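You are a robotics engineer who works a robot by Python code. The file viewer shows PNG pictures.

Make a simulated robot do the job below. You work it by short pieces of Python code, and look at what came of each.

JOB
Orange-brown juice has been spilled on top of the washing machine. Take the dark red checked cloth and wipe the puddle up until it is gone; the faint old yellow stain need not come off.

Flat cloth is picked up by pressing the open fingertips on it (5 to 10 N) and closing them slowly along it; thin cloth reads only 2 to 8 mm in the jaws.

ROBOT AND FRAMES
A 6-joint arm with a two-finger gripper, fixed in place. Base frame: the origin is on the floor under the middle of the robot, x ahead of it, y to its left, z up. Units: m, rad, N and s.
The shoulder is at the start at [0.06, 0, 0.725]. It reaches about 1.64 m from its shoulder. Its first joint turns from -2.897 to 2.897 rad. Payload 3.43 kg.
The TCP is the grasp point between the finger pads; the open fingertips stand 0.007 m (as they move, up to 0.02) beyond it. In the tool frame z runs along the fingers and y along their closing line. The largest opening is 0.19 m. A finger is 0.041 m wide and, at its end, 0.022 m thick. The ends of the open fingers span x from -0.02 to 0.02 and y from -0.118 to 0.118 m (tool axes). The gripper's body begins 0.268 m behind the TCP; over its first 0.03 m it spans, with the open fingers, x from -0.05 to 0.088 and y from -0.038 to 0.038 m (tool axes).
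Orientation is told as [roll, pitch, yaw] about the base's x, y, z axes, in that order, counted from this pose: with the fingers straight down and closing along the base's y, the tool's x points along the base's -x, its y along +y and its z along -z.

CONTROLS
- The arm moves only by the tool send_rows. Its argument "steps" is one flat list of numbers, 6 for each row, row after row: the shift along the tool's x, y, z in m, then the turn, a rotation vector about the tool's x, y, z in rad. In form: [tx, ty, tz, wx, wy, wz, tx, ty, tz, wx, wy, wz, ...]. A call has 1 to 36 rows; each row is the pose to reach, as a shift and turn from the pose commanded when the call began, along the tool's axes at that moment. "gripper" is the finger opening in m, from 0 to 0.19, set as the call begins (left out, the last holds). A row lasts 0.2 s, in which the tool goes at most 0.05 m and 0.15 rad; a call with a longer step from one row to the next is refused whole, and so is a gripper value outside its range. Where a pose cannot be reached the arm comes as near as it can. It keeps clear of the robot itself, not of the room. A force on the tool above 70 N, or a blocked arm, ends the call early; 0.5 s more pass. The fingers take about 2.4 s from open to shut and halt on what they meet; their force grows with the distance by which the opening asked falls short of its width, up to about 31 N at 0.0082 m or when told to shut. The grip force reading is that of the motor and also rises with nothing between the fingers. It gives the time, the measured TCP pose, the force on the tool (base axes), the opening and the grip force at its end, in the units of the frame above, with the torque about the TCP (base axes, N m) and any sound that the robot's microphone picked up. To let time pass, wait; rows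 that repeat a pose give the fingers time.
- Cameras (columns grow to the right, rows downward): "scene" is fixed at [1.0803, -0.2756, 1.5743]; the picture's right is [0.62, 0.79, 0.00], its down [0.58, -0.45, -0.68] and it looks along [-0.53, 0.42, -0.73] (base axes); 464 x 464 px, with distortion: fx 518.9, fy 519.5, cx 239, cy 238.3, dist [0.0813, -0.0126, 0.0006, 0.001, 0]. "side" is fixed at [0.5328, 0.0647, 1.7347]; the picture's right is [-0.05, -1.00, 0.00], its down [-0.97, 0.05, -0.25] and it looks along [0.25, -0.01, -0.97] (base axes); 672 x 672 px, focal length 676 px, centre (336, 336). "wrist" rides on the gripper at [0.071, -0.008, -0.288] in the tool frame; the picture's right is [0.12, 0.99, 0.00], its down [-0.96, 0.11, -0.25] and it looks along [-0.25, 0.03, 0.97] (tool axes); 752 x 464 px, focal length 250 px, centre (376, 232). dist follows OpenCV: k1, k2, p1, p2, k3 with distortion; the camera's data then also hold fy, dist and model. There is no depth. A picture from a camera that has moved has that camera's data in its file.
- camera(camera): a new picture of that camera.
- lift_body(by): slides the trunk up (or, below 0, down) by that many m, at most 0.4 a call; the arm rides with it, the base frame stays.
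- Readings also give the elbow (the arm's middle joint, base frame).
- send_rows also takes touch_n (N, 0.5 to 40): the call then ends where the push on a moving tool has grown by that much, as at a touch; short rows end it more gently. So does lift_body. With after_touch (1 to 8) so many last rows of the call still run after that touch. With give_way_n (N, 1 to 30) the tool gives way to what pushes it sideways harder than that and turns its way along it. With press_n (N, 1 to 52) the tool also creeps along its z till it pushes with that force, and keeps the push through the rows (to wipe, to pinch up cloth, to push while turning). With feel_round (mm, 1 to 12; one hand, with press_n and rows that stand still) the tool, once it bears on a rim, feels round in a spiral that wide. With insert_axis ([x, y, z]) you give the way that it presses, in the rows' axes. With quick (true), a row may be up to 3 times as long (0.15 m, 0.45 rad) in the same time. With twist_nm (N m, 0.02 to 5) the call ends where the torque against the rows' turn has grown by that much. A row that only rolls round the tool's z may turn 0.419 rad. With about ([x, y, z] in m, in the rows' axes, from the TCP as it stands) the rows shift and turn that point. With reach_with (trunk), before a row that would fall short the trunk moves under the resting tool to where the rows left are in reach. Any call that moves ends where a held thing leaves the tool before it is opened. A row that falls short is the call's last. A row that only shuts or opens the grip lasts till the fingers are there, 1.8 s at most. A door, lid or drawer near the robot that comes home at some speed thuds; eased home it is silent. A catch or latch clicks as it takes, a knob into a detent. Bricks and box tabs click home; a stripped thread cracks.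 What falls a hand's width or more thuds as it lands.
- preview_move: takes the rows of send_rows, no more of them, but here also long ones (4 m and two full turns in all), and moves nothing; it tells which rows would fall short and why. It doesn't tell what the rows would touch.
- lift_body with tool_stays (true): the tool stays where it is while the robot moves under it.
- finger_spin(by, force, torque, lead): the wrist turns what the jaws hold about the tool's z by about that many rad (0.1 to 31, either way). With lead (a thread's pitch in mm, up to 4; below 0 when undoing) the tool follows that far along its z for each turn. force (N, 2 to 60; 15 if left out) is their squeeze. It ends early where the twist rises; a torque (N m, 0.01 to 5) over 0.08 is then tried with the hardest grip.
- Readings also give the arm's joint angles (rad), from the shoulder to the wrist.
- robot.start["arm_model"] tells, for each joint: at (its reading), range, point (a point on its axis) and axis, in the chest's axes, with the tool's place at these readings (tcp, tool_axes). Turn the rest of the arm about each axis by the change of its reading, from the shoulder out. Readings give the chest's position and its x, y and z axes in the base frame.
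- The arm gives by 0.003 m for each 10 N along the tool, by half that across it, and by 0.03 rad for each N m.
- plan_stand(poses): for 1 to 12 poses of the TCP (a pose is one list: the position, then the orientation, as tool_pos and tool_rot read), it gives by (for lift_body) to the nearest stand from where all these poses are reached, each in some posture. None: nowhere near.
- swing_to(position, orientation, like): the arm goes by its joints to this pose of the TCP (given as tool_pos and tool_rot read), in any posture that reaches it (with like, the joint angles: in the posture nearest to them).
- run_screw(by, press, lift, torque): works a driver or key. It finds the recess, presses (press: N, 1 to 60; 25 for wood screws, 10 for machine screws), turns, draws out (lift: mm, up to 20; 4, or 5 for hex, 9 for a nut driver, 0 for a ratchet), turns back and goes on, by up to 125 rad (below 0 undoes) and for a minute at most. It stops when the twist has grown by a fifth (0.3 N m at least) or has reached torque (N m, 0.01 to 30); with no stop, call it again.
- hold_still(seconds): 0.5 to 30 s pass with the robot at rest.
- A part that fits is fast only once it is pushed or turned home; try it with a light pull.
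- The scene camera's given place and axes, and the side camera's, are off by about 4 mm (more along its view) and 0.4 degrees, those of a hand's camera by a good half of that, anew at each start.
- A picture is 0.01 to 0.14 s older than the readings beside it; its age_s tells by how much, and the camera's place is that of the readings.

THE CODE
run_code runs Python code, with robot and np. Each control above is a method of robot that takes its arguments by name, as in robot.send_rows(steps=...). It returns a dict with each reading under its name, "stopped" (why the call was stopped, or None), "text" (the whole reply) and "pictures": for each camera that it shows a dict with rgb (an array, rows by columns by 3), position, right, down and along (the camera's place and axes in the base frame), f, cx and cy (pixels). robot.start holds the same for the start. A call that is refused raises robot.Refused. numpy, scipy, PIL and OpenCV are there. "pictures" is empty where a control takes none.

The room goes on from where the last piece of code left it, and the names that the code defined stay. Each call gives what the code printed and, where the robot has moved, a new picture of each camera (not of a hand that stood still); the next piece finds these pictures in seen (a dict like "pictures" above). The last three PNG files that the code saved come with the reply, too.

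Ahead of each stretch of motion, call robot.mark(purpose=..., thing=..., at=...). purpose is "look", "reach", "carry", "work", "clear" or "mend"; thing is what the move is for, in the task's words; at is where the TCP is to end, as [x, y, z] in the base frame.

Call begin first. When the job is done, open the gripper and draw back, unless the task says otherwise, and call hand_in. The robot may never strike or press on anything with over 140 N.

Request:
begin()

```text
The code runs in /workdir/runs/start0.
time: 0.0
tool_pos: [0.6253, -0.2016, 1.0858]
tool_rot: [-0.001, 0.001, 0.001]
contact_force: [-0.3, 0.4, -0.1]
wrist_torque: [0.0, 0.01, -0.01]
width: 0.19
finger_force: 0.2
joint angles: [0.342, 0.061, 0.0, 1.461, 0.0, 1.618, -0.342]
elbow: [0.1466, -0.0305, 1.4298]
trunk travel left (down, up): [-0.1, 0.14]
chest position: [0.0009, -0.0005, 0.726]
chest axes: [[1.0, -0.0002, 0.0], [0.0002, 1.0, 0.0], [0.0, 0.0, 1.0]]
at 0 s; pictures: scene, wrist, side
```

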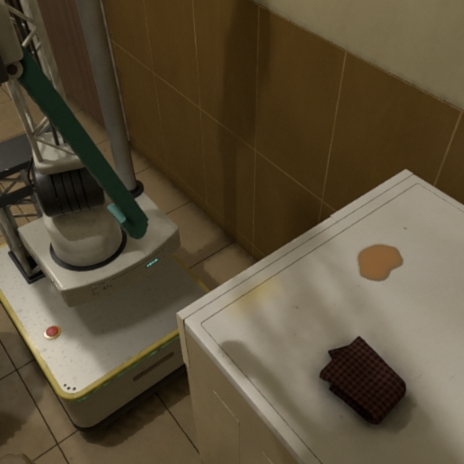

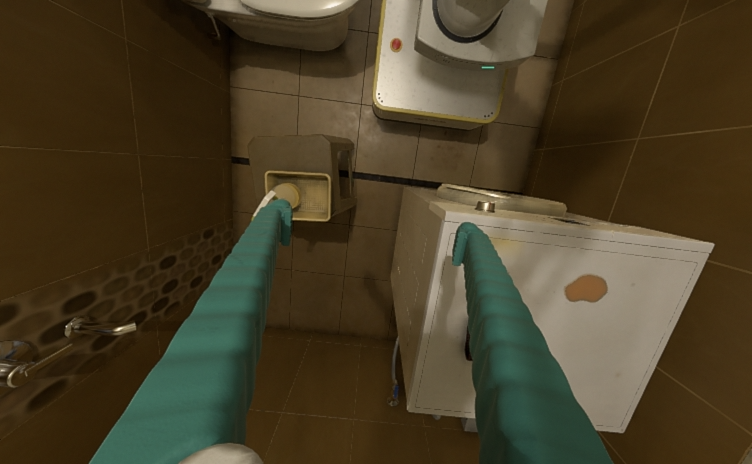

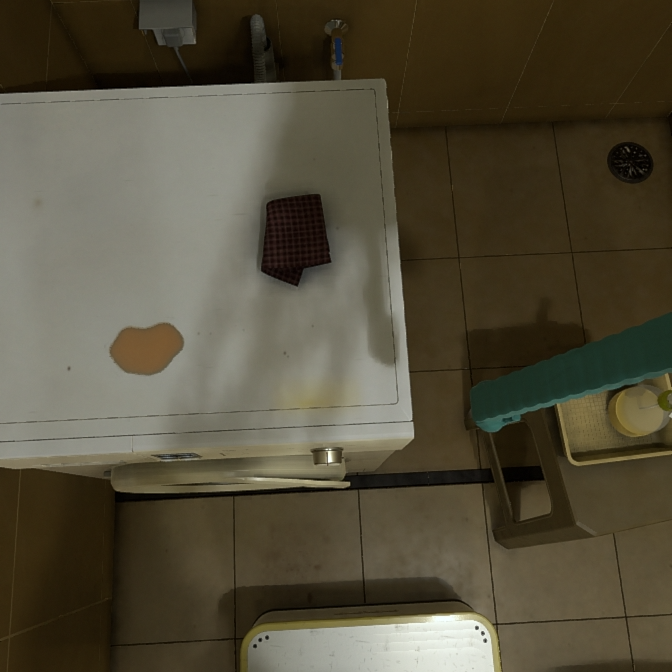

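```python
import cv2, json
from PIL import Image
S=robot.start
print({k:(v if k!='pictures' else None) for k,v in S.items()})
P=S['pictures']
for k,p in P.items():
    print(k,{a:(b if a!='rgb' else b.shape) for a,b in p.items()})
def crop(p,x0,y0,x1,y1,s,name,gam=1.0):
    im=p['rgb'][y0:y1,x0:x1]
    im=(255*(im/255.)**gam).astype(np.uint8)
    im=cv2.resize(im,None,fx=s,fy=s,interpolation=cv2.INTER_CUBIC)
    Image.fromarray(im).save(name)
crop(P['side'],240,175,360,305,7,'a.png',0.6)
crop(P['scene'],305,320,425,440,7,'b.png',0.6)
crop(P['wrist'],400,170,740,450,3,'c.png',0.8)
```

```text
{'stopped': None, 'text': 'time: 0.0\ntool_pos: [0.6253, -0.2016, 1.0858]\ntool_rot: [-0.001, 0.001, 0.001]\ncontact_force: [-0.3, 0.4, -0.1]\nwrist_torque: [0.0, 0.01, -0.01]\nwidth: 0.19\nfinger_force: 0.2\njoint angles: [0.342, 0.061, 0.0, 1.461, 0.0, 1.618, -0.342]\nelbow: [0.1466, -0.0305, 1.4298]\ntrunk travel left (down, up): [-0.1, 0.14]\nchest position: [0.0009, -0.0005, 0.726]\nchest axes: [[1.0, -0.0002, 0.0], [0.0002, 1.0, 0.0], [0.0, 0.0, 1.0]]', 'time': 0.0, 'tool_pos': [0.6253, -0.2016, 1.0858], 'tool_rot': [-0.001, 0.001, 0.001], 'contact_force': [-0.3, 0.4, -0.1], 'wrist_torque': [0.0, 0.01, -0.01], 'width': 0.19, 'finger_force': 0.2, 'joint angles': [0.342, 0.061, 0.0, 1.461, 0.0, 1.618, -0.342], 'elbow': [0.1466, -0.0305, 1.4298], 'trunk travel left (down, up)': [-0.1, 0.14], 'chest position': [0.0009, -0.0005, 0.726], 'chest axes': [[1.0, -0.0002, 0.0], [0.0002, 1.0, 0.0], [0.0, 0.0, 1.0]], 'pictures': None, 'arm_model': {'at': [0.34191, 0.06161, 0.0, 1.46136, 0.0, 1.61879, -0.34174], 'range': [[-2.86234, 2.86234], [-1.46608, 2.05949], [0.0, 0.0], [0.03491, 2.56563], [-2.86234, 2.86234], [-2.00713, 2.00713], [-3.00197, 3.00197]], 'point': [[0.06, 0.0, -0.2143], [0.06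, 0.0, 0.0001], [0.0723, -0.0044, 0.212], [0.1457, -0.0305, 0.7034], [0.2979, -0.0847, 0.7588], [0.6257, -0.2014, 0.7755], [0.6257, -0.2014, 0.7055]], 'axis': [[0.0, 0.0, -1.0], [0.3353, 0.9421, 0.0], [0.0, 0.0, 0.0], [0.3353, 0.9421, 0.0], [0.941, -0.335, 0.0479], [0.3353, 0.9421, 0.0], [-0.0001, 0.0, -1.0]], 'slides': [False, False, False, False, False, False, False], 'tcp': [0.6257, -0.2014, 0.3605], 'tool_axes': [[-1.0, 0.0003, 0.0001], [0.0003, 1.0, 0.0], [-0.0001, 0.0, -1.0]]}}
scene {'position': array([ 1.0803, -0.2756,  1.5743]), 'right': array([0.6177, 0.7864, 0.    ]), 'down': array([ 0.5775, -0.4536, -0.6788]), 'along': array([-0.5338,  0.4193, -0.7343]), 'f': 518.9, 'cx': 239.0, 'cy': 238.3, 'fy': 519.5, 'dist': array([ 0.0813, -0.0126,  0.0006,  0.001 ,  0.    ]), 'model': 'radial', 'age_s': 0.029, 'rgb': (464, 464, 3)}
wrist {'position': array([ 0.555 , -0.2114,  1.3726]), 'right': array([-0.1184,  0.9929,  0.    ]), 'down': array([0.962 , 0.1147, 0.2478]), 'along': array([ 0.2461,  0.0294, -0.9688]), 'f': 250.1, 'cx': 376.0, 'cy': 232.0, 'age_s': 0.026, 'rgb': (464, 752, 3)}
side {'position': array([0.5328, 0.0647, 1.7347]), 'right': array([-0.0531, -0.9986,  0.    ]), 'down': array([-0.967 ,  0.0514, -0.2494]), 'along': array([ 0.2491, -0.0132, -0.9684]), 'f': 675.9, 'cx': 336.0, 'cy': 336.0, 'age_s': 0.018, 'rgb': (672, 672, 3)}
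at 0 s; pictures: a.png, b.png, c.png
```

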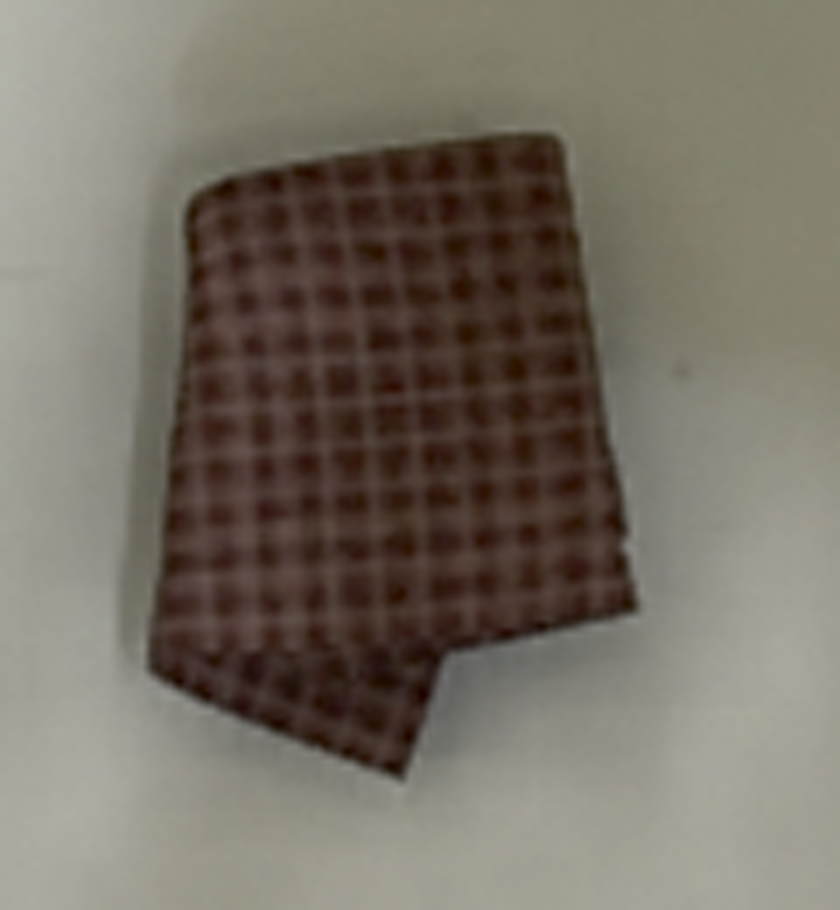

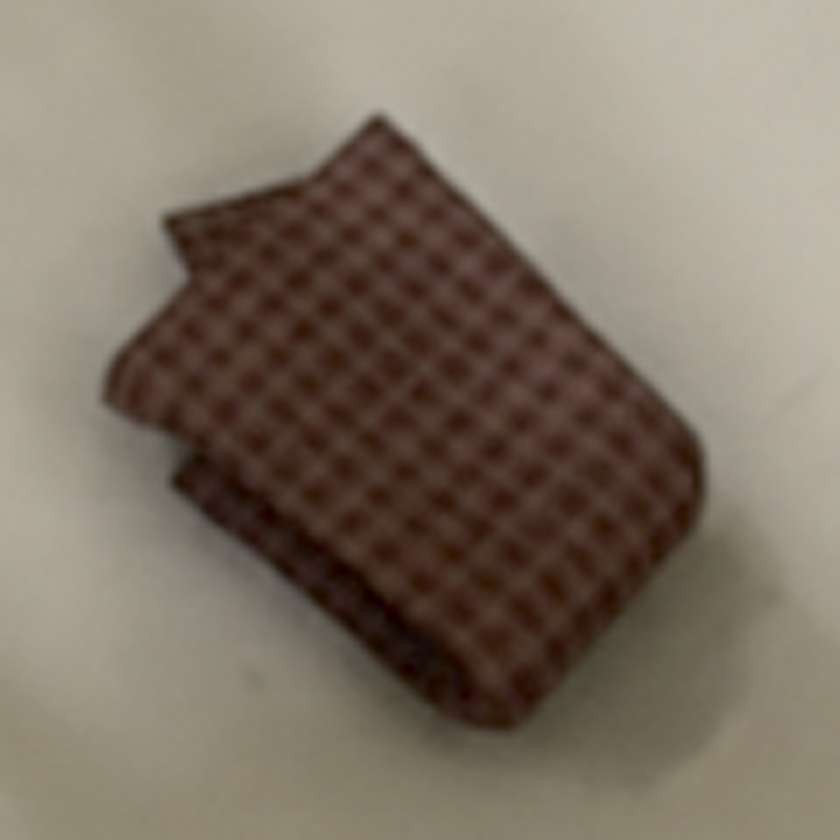

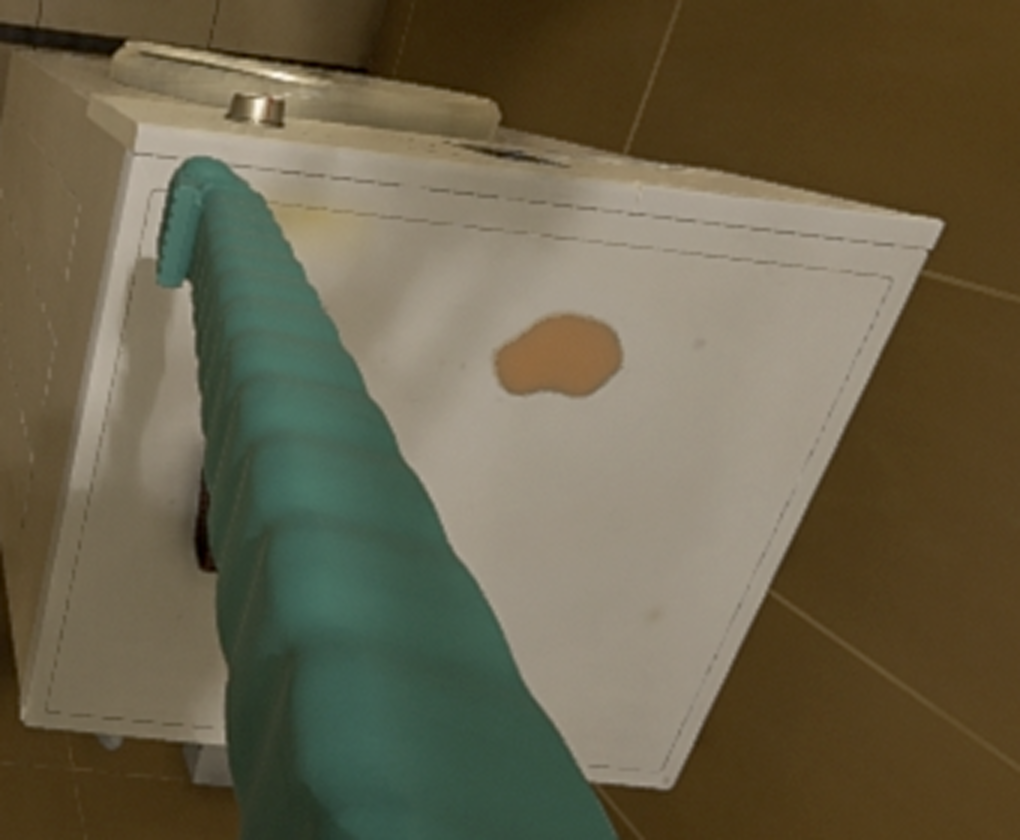

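```python
def ray(p,u,v):
    if 'dist' in p:
        K=np.array([[p['f'],0,p['cx']],[0,p['fy'],p['cy']],[0,0,1]])
        x,y=cv2.undistortPoints(np.array([[[u,v]]],float),K,np.array(p['dist']))[0,0]
    else:
        x,y=(u-p['cx'])/p['f'],(v-p['cy'])/p['f']
    d=x*np.array(p['right'])+y*np.array(p['down'])+np.array(p['along'])
    return np.array(p['position']),d/np.linalg.norm(d)
def tri(*obs):
    A=np.zeros((3,3));b=np.zeros(3);R=[ray(*o) for o in obs]
    for o,d in R:
        M=np.eye(3)-np.outer(d,d);A+=M;b+=M@o
    X=np.linalg.solve(A,b)
    return X.round(4),[round(float(np.linalg.norm(np.cross(X-o,d))),4) for o,d in R]
def onz(p,u,v,z):
    o,d=ray(p,u,v);return o+d*(z-o[2])/d[2]
def proj(p,X):
    X=np.array(X)-p['position'];c=np.array([X@p['right'],X@p['down'],X@p['along']])
    if 'dist' in p:
        K=np.array([[p['f'],0,p['cx']],[0,p['fy'],p['cy']],[0,0,1]])
        return cv2.projectPoints(c[None],np.zeros(3),np.zeros(3),K,np.array(p['dist']))[0][0,0]
    return np.array([p['cx']+p['f']*c[0]/c[2],p['cy']+p['f']*c[1]/c[2]])
def pud(p,box):
    x0,y0,x1,y1=box
    im=p['rgb'].astype(float)
    m=np.zeros(im.shape[:2],bool)
    s=im[y0:y1,x0:x1]
    m[y0:y1,x0:x1]=(s[...,0]-s[...,2])/(s[...,0]+1)>0.35
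    v,u=np.nonzero(m);return u.mean(),v.mean(),m
c={k:pud(P[k],b) for k,b in dict(scene=(345,232,415,290),side=(100,310,195,385),wrist=(555,265,620,310)).items()}
print(tri(*[(P[k],c[k][0],c[k][1]) for k in c]))
for a,b in [('scene','side'),('scene','wrist'),('side','wrist')]: print(a,b,tri(*[(P[k],c[k][0],c[k][1]) for k in (a,b)]))
sd=lambda u,v:(P['side'],240+(u+.5)/7-.5,175+(v+.5)/7-.5)
sc=lambda u,v:(P['scene'],305+(u+.5)/7-.5,320+(v+.5)/7-.5)
for n,a,b in [('lower tip',(405,780),(165,218)),('top left corner',(150,665),(380,113)),('top right corner',(638,608),(105,395)),('fold right',(560,135),(520,715)),('fold left',(190,200),(703,470)),('lower right',(628,540),(172,485))]:
    print(n,tri(sd(*a),sc(*b)))
print('corner',tri((P['side'],413,437),(P['scene'],178,313),(P['wrist'],445.5,211)))
v,u=np.nonzero(c['side'][2]);pts=np.array([onz(P['side'],a,b,0.85) for a,b in zip(u,v)]);print(pts.min(0),pts.max(0))
for uv in [(413,437),(386,80),(0,93),(0,440)]:print(onz(P['side'],*uv,0.85))
for uv in [(714,243),(623,432),(408,410),(445.5,211)]:print(onz(P['wrist'],*uv,0.85))
```

```text
(array([0.7585, 0.3029, 0.8503]), [0.0044, 0.006, 0.0069])
scene side (array([0.7553, 0.3061, 0.8491]), [0.0036, 0.0036])
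scene wrist (array([0.7597, 0.2909, 0.8601]), [0.0021, 0.0021])
side wrist (array([0.7653, 0.3124, 0.835 ]), [0.0041, 0.0041])
lower tip (array([0.8319, 0.1001, 0.8529]), [0.0021, 0.0021])
top left corner (array([0.8499, 0.1466, 0.8739]), [0.0031, 0.0031])
top right corner (array([0.8594, 0.0525, 0.8678]), [0.0024, 0.0024])
fold right (array([0.9584, 0.0643, 0.8744]), [0.0008, 0.0008])
fold left (array([0.9477, 0.1365, 0.8723]), [0.003, 0.003])
lower right (array([0.8787, 0.0542, 0.8559]), [0.0018, 0.0018])
corner (array([ 0.6222, -0.0462,  0.8406]), [0.0051, 0.0034, 0.0073])
[0.72268246 0.26046514 0.85      ] [0.79105712 0.35709518 0.85      ]
[ 0.61949716 -0.04023399  0.85      ]
[ 1.15175612 -0.04315173  0.85      ]
[1.16018294 0.53259407 0.85      ]
[0.64414208 0.49627692 0.85      ]
[0.62504996 0.53946974 0.85      ]
[1.16428004 0.535716   0.85      ]
[ 1.15883799 -0.05439377  0.85      ]
[ 0.62493068 -0.05525222  0.85      ]
at 0 s; pictures: none, as the robot has not moved
```

```python
def avg(cam,n=6):
    ps=[robot.camera(camera=cam)['pictures'][cam] for _ in range(n)]
    p=dict(ps[0]);p['rgb']=np.mean([q['rgb'].astype(float) for q in ps],0);return p
REF={k:avg(k,3) for k in ('scene','side')}
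crop(REF['side'],240,175,360,305,7,'a.png',0.45)
crop(REF['scene'],305,320,425,440,7,'b.png',0.45)
crop(REF['side'],440,290,672,460,4,'c.png',0.7)
from scipy.spatial.transform import Rotation as Ro
R0=np.diag([-1.,1,-1])
def Rof(rpy): return Ro.from_euler('xyz',rpy).as_matrix()@R0
print(robot.plan_stand(poses=[[0.905,0.1,0.86,0,0,0],[0.757,0.38,0.86,0,0,0],[0.757,0.22,0.86,0,0,0]]))
d=R0.T@(np.array([0.905,0.1,0.87])-S['tool_pos'])
print(robot.preview_move(steps=list(d)+[0,0,0])['text'])
```

```text
{'stopped': None, 'text': 'by: 0.1', 'by': 0.1, 'pictures': {}}
every row is in reach
at 0 s; pictures: scene, wrist, side, a.png, b.png, c.png
```

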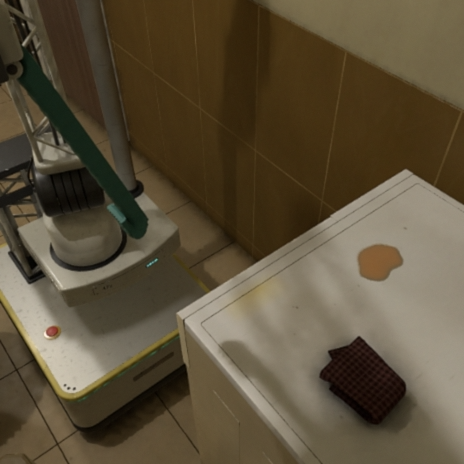

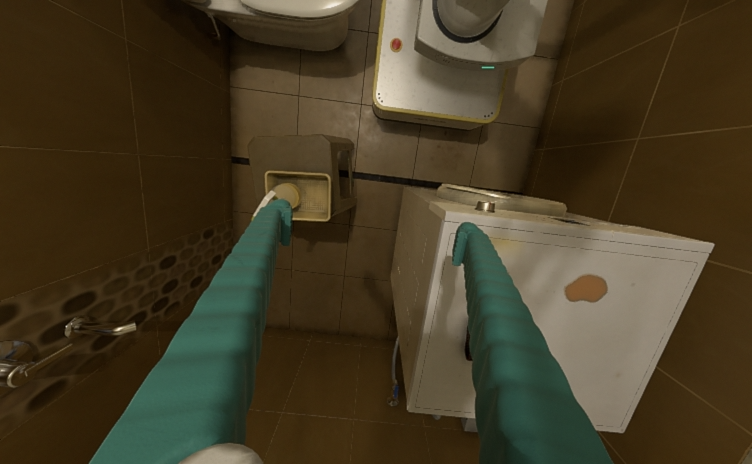

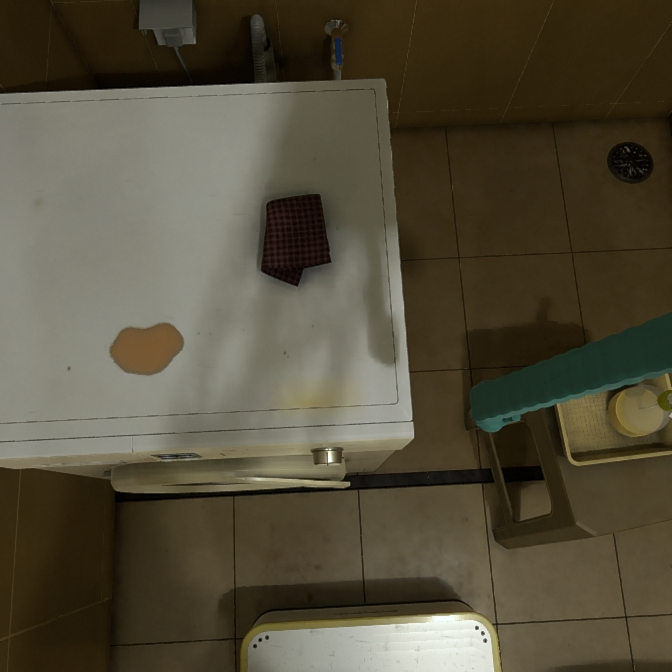

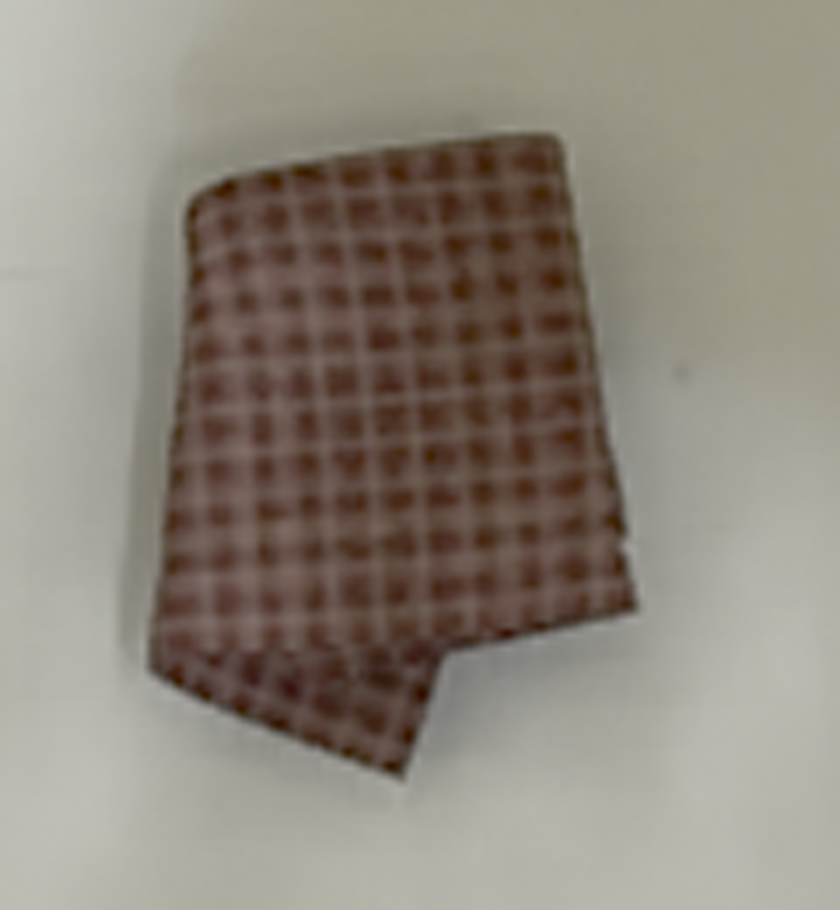

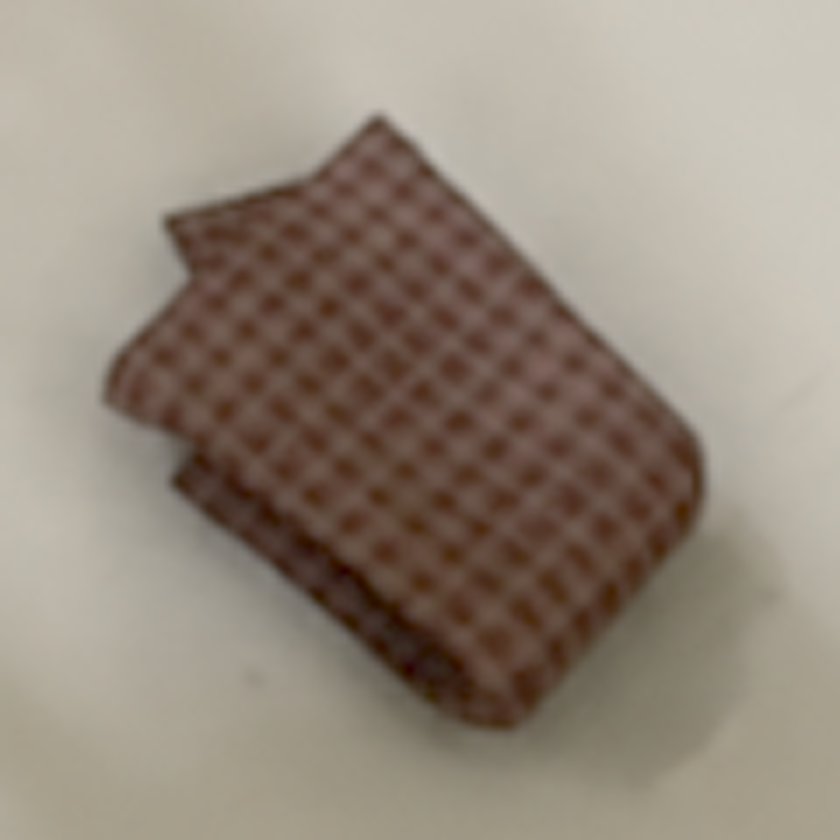

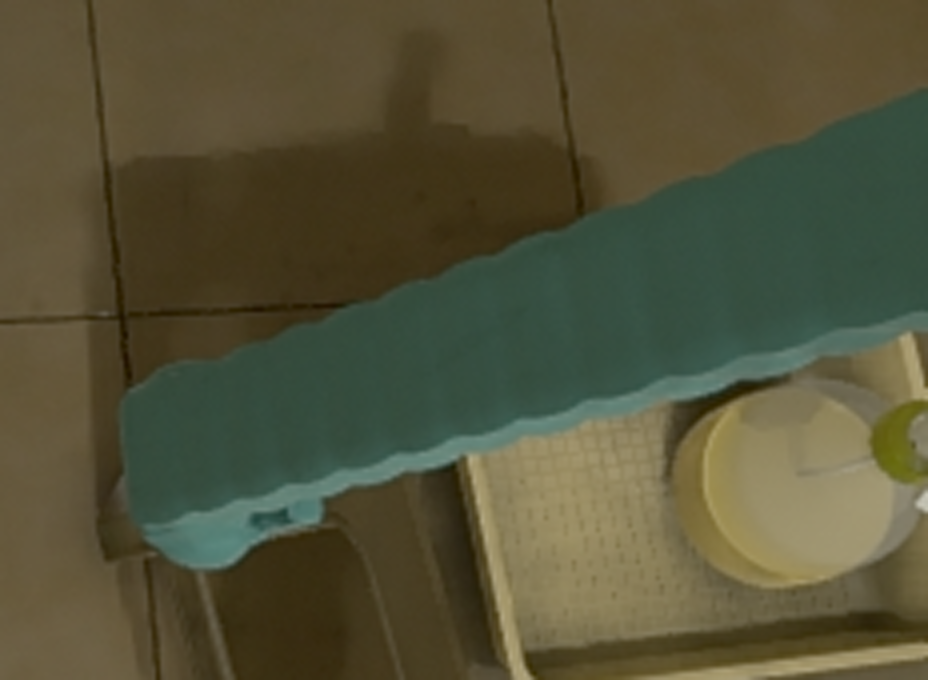

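```python
W=[[0.905,0.1,0.93],[0.905,0.1,0.86],[0.757,0.2,0.9],[0.757,0.2,0.86],[0.757,0.42,0.86],[0.70,0.42,0.86],[0.70,0.2,0.86],[0.82,0.2,0.86],[0.82,0.42,0.86]]
st=[]
for w in W: st+=list(R0.T@(np.array(w)-S['tool_pos']))+[0,0,0]
print(robot.preview_move(steps=st)['text'])
for w in W: print(w,robot.plan_stand(poses=[w+[0,0,0]])['text'])
```

```text
every row is in reach
[0.905, 0.1, 0.93] by: 0.1
[0.905, 0.1, 0.86] by: 0.1
[0.757, 0.2, 0.9] by: 0.0
[0.757, 0.2, 0.86] by: 0.0
[0.757, 0.42, 0.86] by: 0.0
[0.7, 0.42, 0.86] by: 0.0
[0.7, 0.2, 0.86] by: 0.0
[0.82, 0.2, 0.86] by: 0.0
[0.82, 0.42, 0.86] by: 0.1
at 0 s; pictures: scene, wrist, side
```

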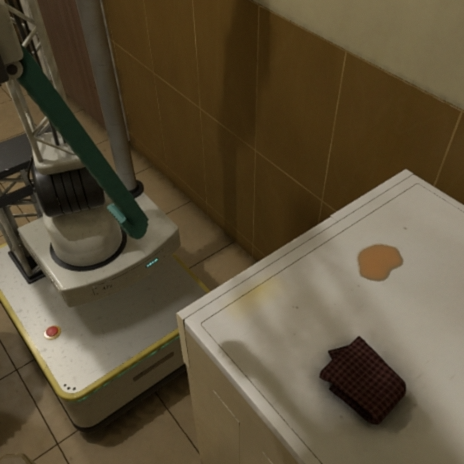

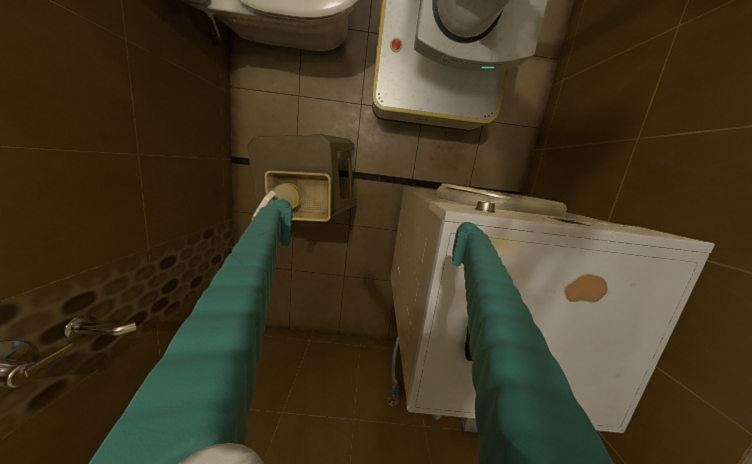

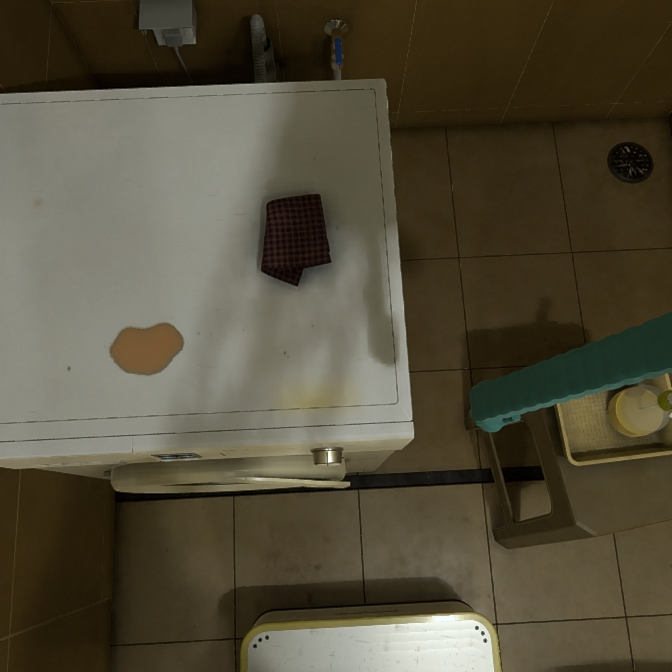

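```python
last=S
def show(r):
    print({k:r.get(k) for k in ('stopped','time','tool_pos','tool_rot','contact_force','wrist_torque','width','finger_force')})
def go(pts,**kw):
    global last
    p0=np.array(last['tool_pos']);st=[]
    for w in pts: st+=[float(a) for a in R0.T@(np.array(w)-p0)]+[0.,0.,0.]
    last=robot.send_rows(steps=st,**kw);show(last);return last
def bez(*cp,n=400):
    from math import comb
    cp=np.array(cp,float);k=len(cp)-1;t=np.linspace(0,1,n)[:,None]
    return sum(comb(k,i)*t**i*(1-t)**(k-i)*cp[i] for i in range(k+1))
def timed(path,n,ramp=0.3):
    s=np.r_[0,np.cumsum(np.linalg.norm(np.diff(path,axis=0),axis=1))]
    t=(np.arange(n)+.5)/n;v=np.minimum(1,np.minimum(t,1-t)/ramp+0.1);q=np.cumsum(v)/v.sum()*s[-1]
    return np.stack([np.interp(q,s,path[:,i]) for i in range(3)],1)
G=np.array([0.908,0.099,0.92])
pts=timed(bez(S['tool_pos'],[0.89,0.08,1.04],G),15)
print(np.linalg.norm(np.diff(pts,axis=0),axis=1).max())
robot.mark(purpose='reach',thing='dark red checked cloth',at=[0.908,0.099,0.875])
r=go(pts,gripper=0.052)
```

```text
0.04089425787266666
{'stopped': None, 'time': 3.4, 'tool_pos': [0.909, 0.0979, 0.9174], 'tool_rot': [-0.002, 0.001, -0.001], 'contact_force': [-0.1, 0.3, -0.6], 'wrist_torque': [-0.01, 0.01, -0.05], 'width': 0.0521, 'finger_force': 0.0}
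at 3 s; pictures: scene, wrist, side
```

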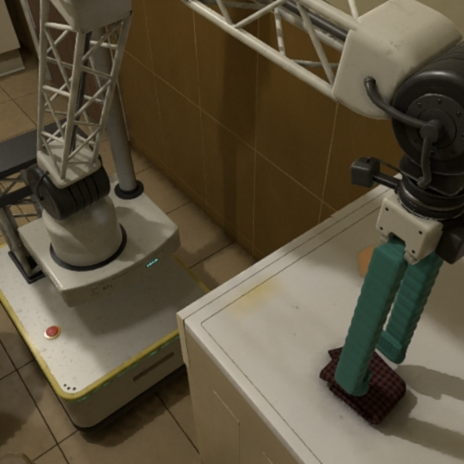

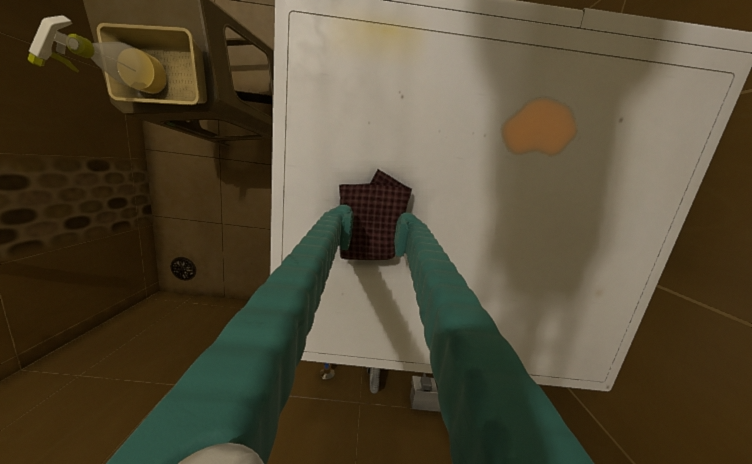

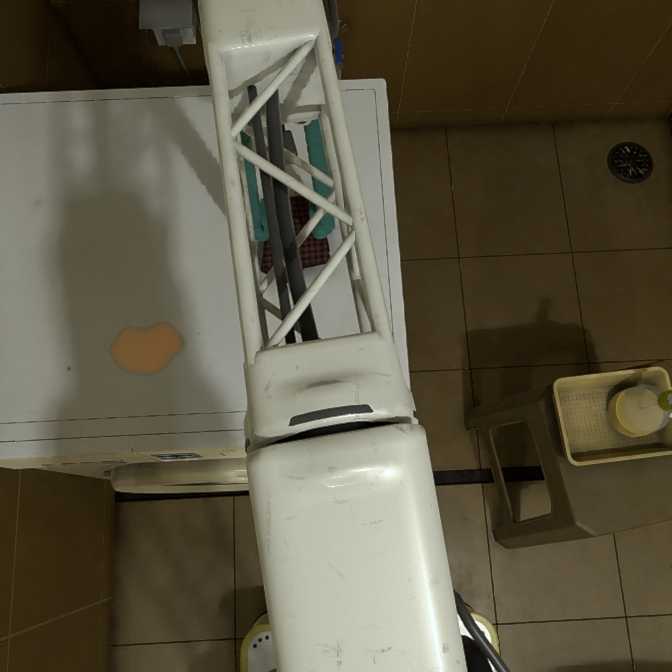

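```python
W1=seen['wrist']
crop(W1,315,155,435,275,7,'a.png',0.55)
crop(seen['scene'],305,310,425,430,7,'b.png',0.55)
wr=lambda u,v:(W1,u,v)
for n,a,b,w in [('lower tip',(405,780),(165,218),(378.5,169)),('top left corner',(150,665),(380,113),(411.5,189.5)),('top right corner',(638,608),(105,395),(339,185)),('fold right',(560,135),(520,715),(340.5,258))]:
    print(n,tri(sd(*a),sc(*b),wr(*w)))
cw=pud(W1,(495,90,585,160)); 
im=W1['rgb'].astype(float);m=np.zeros(im.shape[:2],bool);s=im[90:160,495:585];m[90:160,495:585]=(s[...,0]-s[...,1])/(s[...,0]+1)>0.22
v,u=np.nonzero(m);print(tri((W1,u.mean(),v.mean()),*[(P[k],c[k][0],c[k][1]) for k in c]),tri((W1,u.mean(),v.mean()),(P['wrist'],*c['wrist'][:2])))
pp=np.array([onz(W1,a,b,0.85) for a,b in zip(u,v)]);print(pp.min(0),pp.max(0))
for dy in (-.026,.026):
    for z in (0.9174,0.9,0.872): print(dy,z,(proj(W1,[0.909,0.098+dy,z])-[315,155])*7)
```

```text
lower tip (array([0.8343, 0.0973, 0.8555]), [0.0048, 0.0026, 0.0057])
top left corner (array([0.8533, 0.1434, 0.8762]), [0.0059, 0.0042, 0.0073])
top right corner (array([0.8613, 0.0489, 0.8733]), [0.0061, 0.0017, 0.0058])
fold right (array([0.9592, 0.0602, 0.8818]), [0.0059, 0.0002, 0.0057])
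(array([0.7591, 0.3028, 0.8493]), [0.0021, 0.005, 0.0064, 0.0062]) (array([0.7622, 0.2974, 0.8524]), [0.0016, 0.0016])
[0.72630148 0.25272962 0.85      ] [0.79444935 0.34877914 0.85      ]
-0.026 0.9174 [273.40103259 508.19025527]
-0.026 0.9 [281.66891866 485.93783979]
-0.026 0.872 [293.25948444 454.74267291]
0.026 0.9174 [576.60489329 542.53612748]
0.026 0.9 [568.64676723 518.5541104 ]
0.026 0.872 [557.48334321 484.91284564]
at 3 s; pictures: a.png, b.png
```

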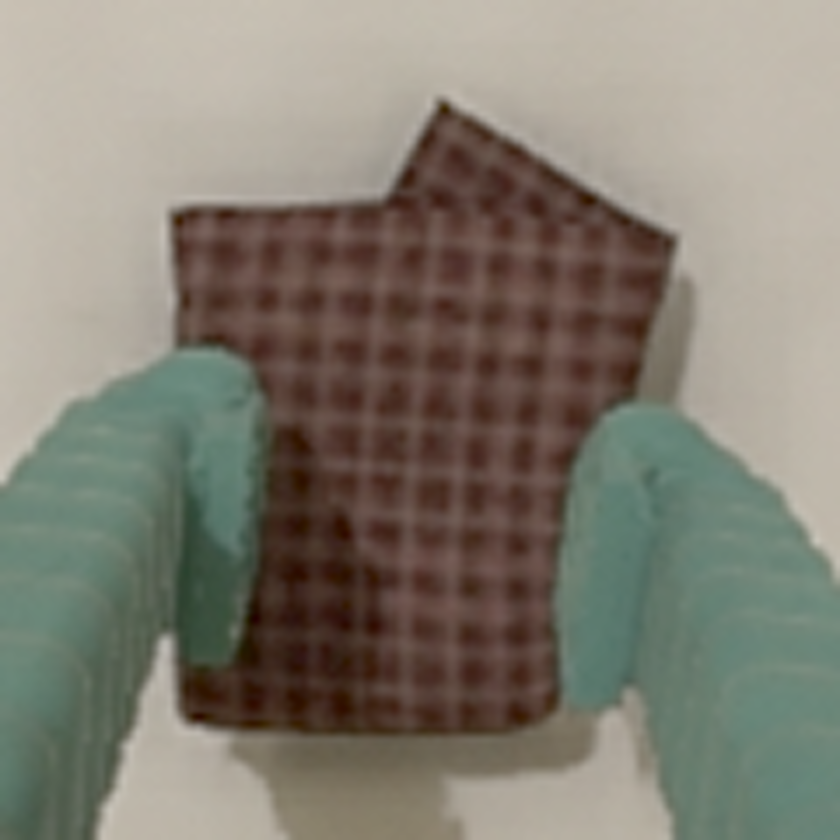

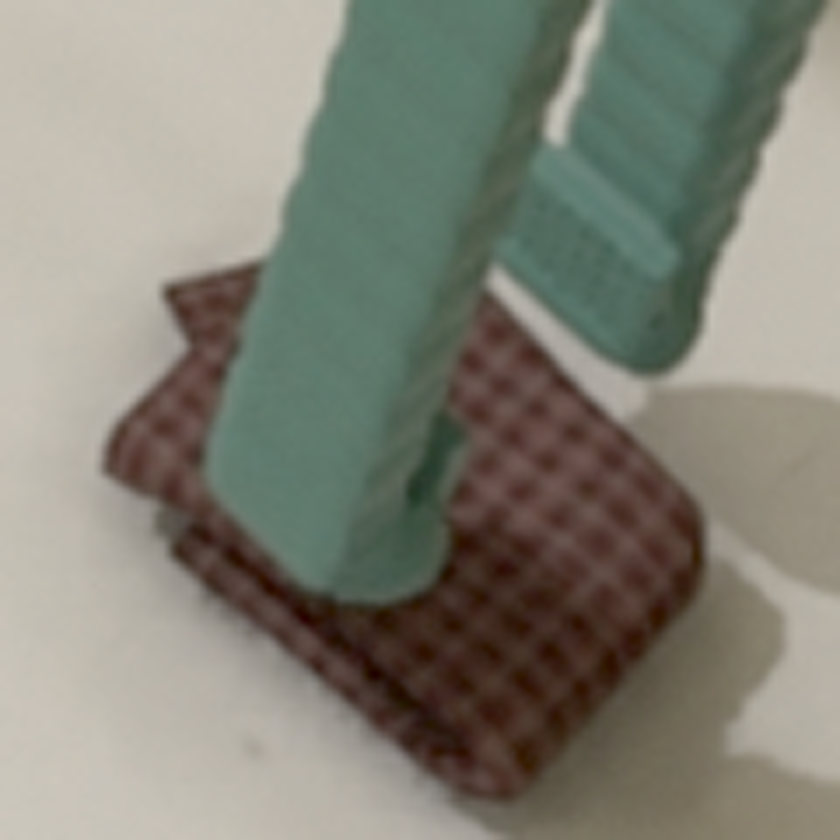

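```python
p0=np.array(last['tool_pos'])
pts=[[0.909,0.098-0.005*min(1,(i+1)/4),p0[2]-0.005*(i+1)] for i in range(6)]
pts+=[[0.909,0.093,pts[-1][2]-0.003*(i+1)] for i in range(9)]
r=go(pts,gripper=0.048,touch_n=5)
crop(r['pictures']['wrist'],315,155,435,275,7,'a.png',0.55) if r['pictures'] else None
crop(r['pictures']['scene'],305,320,425,440,7,'b.png',0.55) if r['pictures'] else None
```

```text
{'stopped': "stopped in row 10: the force on the tool changed by as much as was asked; the commanded pose now lies on the row's line, as far along as the tool got", 'time': 5.9, 'tool_pos': [0.9094, 0.0943, 0.8864], 'tool_rot': [-0.003, 0.002, -0.003], 'contact_force': [0.9, 0.1, 4.1], 'wrist_torque': [-0.06, -0.01, 0.0], 'width': 0.0479, 'finger_force': 0.1}
at 6 s; pictures: scene, wrist, side
```

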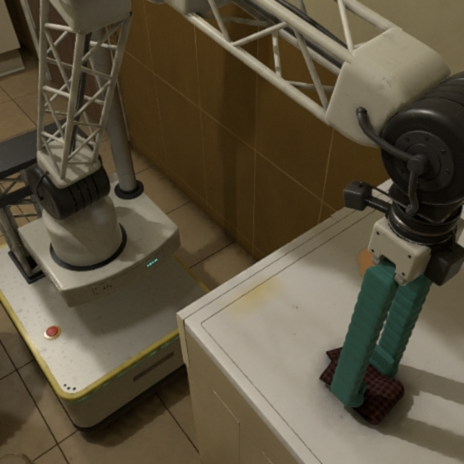

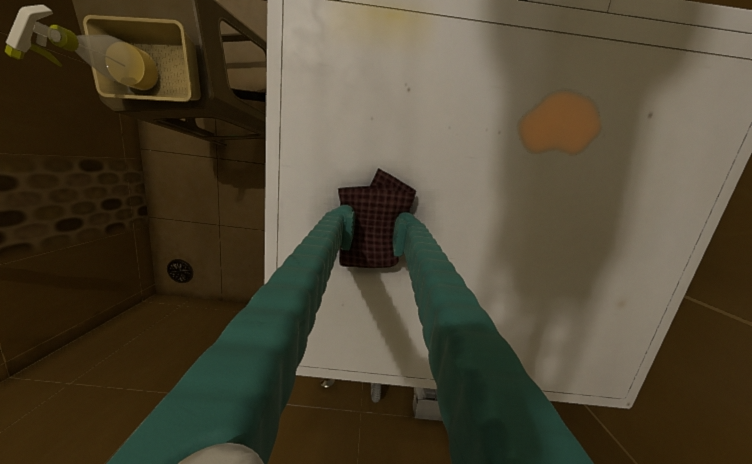

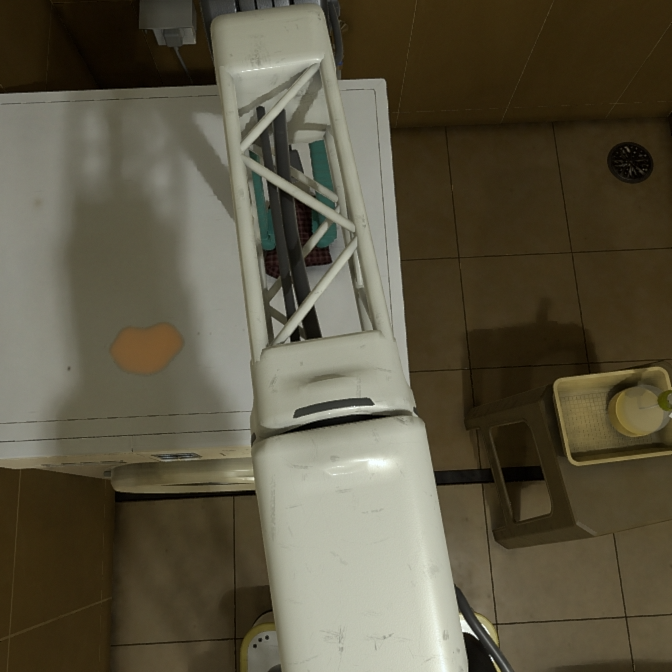

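```python
def still(n,**kw):
    global last
    last=robot.send_rows(steps=[0.]*6*n,**kw);show(last);return last
for g in (0.034,0.018):
    still(3,gripper=g,press_n=8)
still(5,gripper=0.0,press_n=8)
w=robot.camera(camera='wrist')['pictures']['wrist'];s=robot.camera(camera='scene')['pictures']['scene']
crop(w,315,155,435,275,7,'a.png',0.55);crop(s,305,320,425,440,7,'b.png',0.55)
```

```text
{'stopped': None, 'time': 8.0, 'tool_pos': [0.9096, 0.0937, 0.8838], 'tool_rot': [-0.009, -0.001, -0.004], 'contact_force': [-0.3, -1.0, 7.9], 'wrist_torque': [-0.12, -0.02, -0.01], 'width': 0.0339, 'finger_force': 2.4}
{'stopped': None, 'time': 9.8, 'tool_pos': [0.9093, 0.0934, 0.8837], 'tool_rot': [-0.003, 0.001, -0.005], 'contact_force': [-0.1, -0.8, 8.4], 'wrist_torque': [-0.06, -0.03, 0.03], 'width': 0.0225, 'finger_force': 15.6}
{'stopped': None, 'time': 11.4, 'tool_pos': [0.9095, 0.0934, 0.8842], 'tool_rot': [-0.003, -0.003, -0.003], 'contact_force': [-0.5, -1.0, 8.6], 'wrist_torque': [-0.04, 0.0, -0.02], 'width': 0.0187, 'finger_force': 30.7}
at 11 s; pictures: scene, wrist, side, a.png, b.png
```

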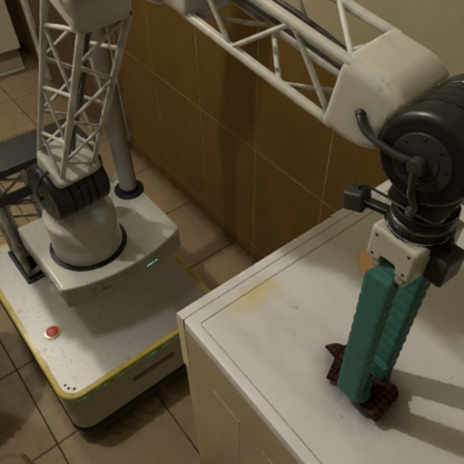

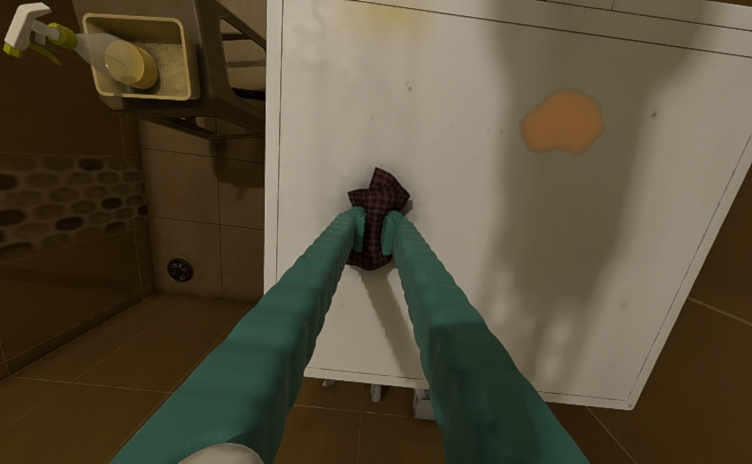

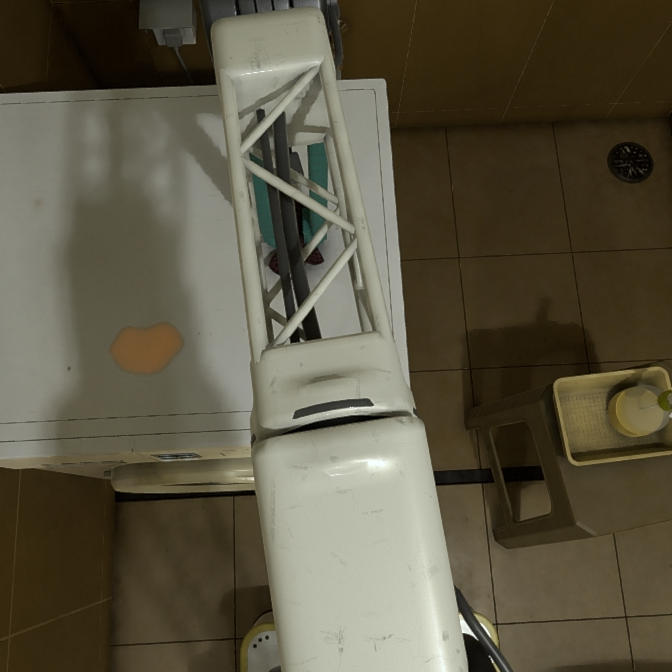

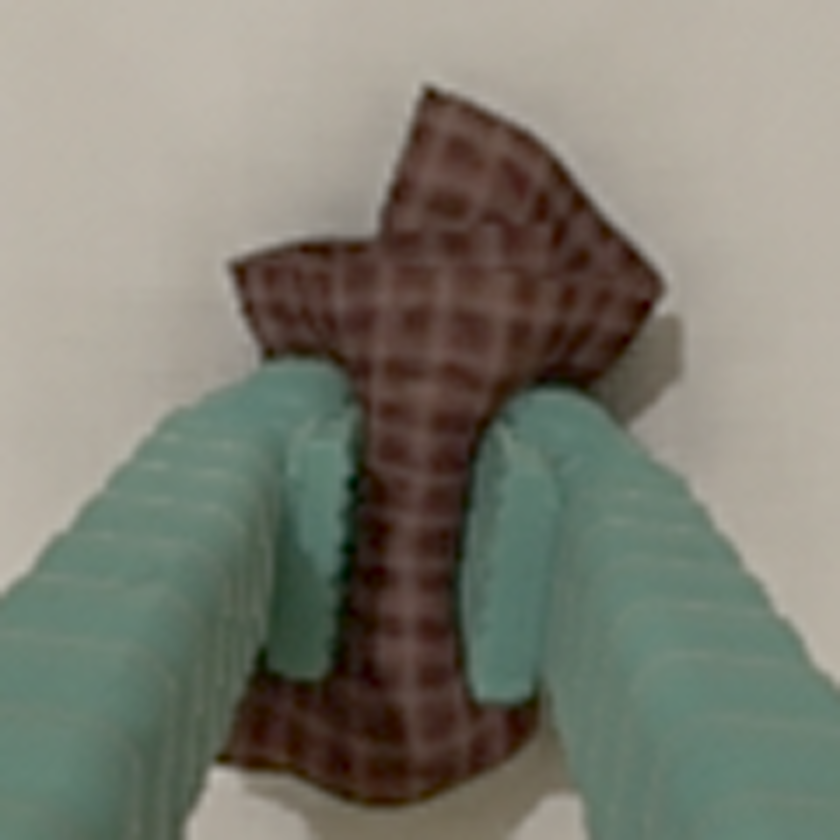

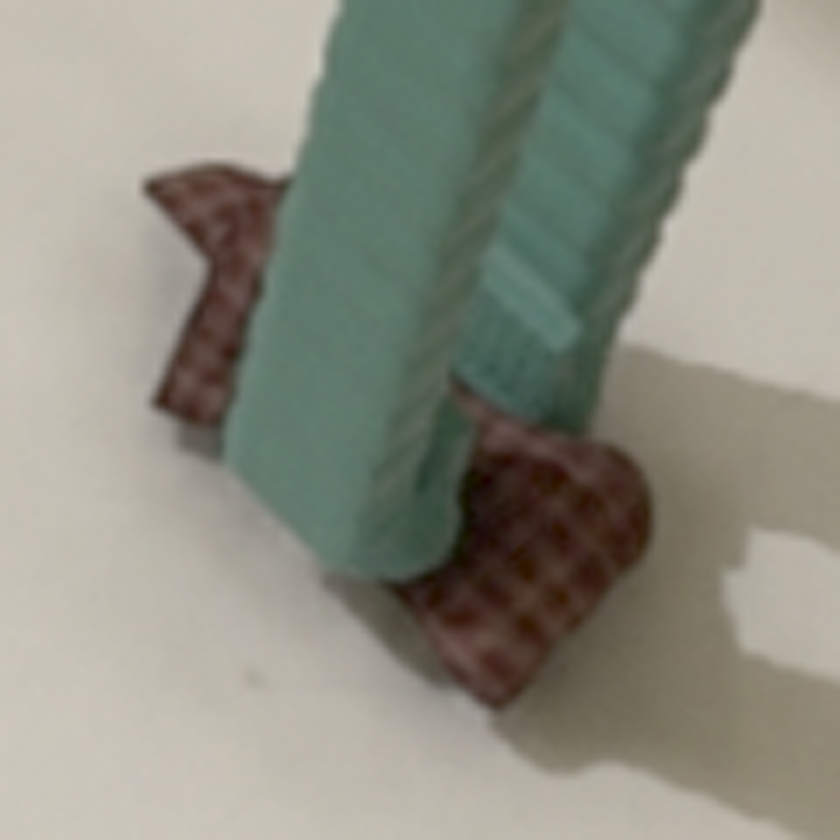

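```python
p0=np.array(last['tool_pos'])
T=[0.76,0.215,0.905]
robot.mark(purpose='carry',thing='dark red checked cloth',at=[0.76,0.215,0.884])
pts=timed(bez(p0,p0+[0,0,0.07],[0.77,0.205,0.96],T),11)
print(np.linalg.norm(np.diff(pts,axis=0),axis=1).max())
r=go(pts)
def look():
    global w,s,d
    w=robot.camera(camera='wrist')['pictures']['wrist'];s=robot.camera(camera='scene')['pictures']['scene'];d=robot.camera(camera='side')['pictures']['side']
    crop(w,255,115,515,315,4,'a.png',0.6);crop(s,295,185,455,345,5,'b.png',0.6);crop(d,50,250,290,430,4,'c.png',0.7)
look()
```

```text
0.02790759037981046
{'stopped': None, 'time': 14.0, 'tool_pos': [0.7607, 0.2155, 0.9001], 'tool_rot': [-0.004, 0.001, -0.001], 'contact_force': [0.1, 0.2, -0.1], 'wrist_torque': [0.05, 0.0, 0.0], 'width': 0.0184, 'finger_force': 29.2}
at 14 s; pictures: scene, wrist, side, a.png, b.png, c.png
```

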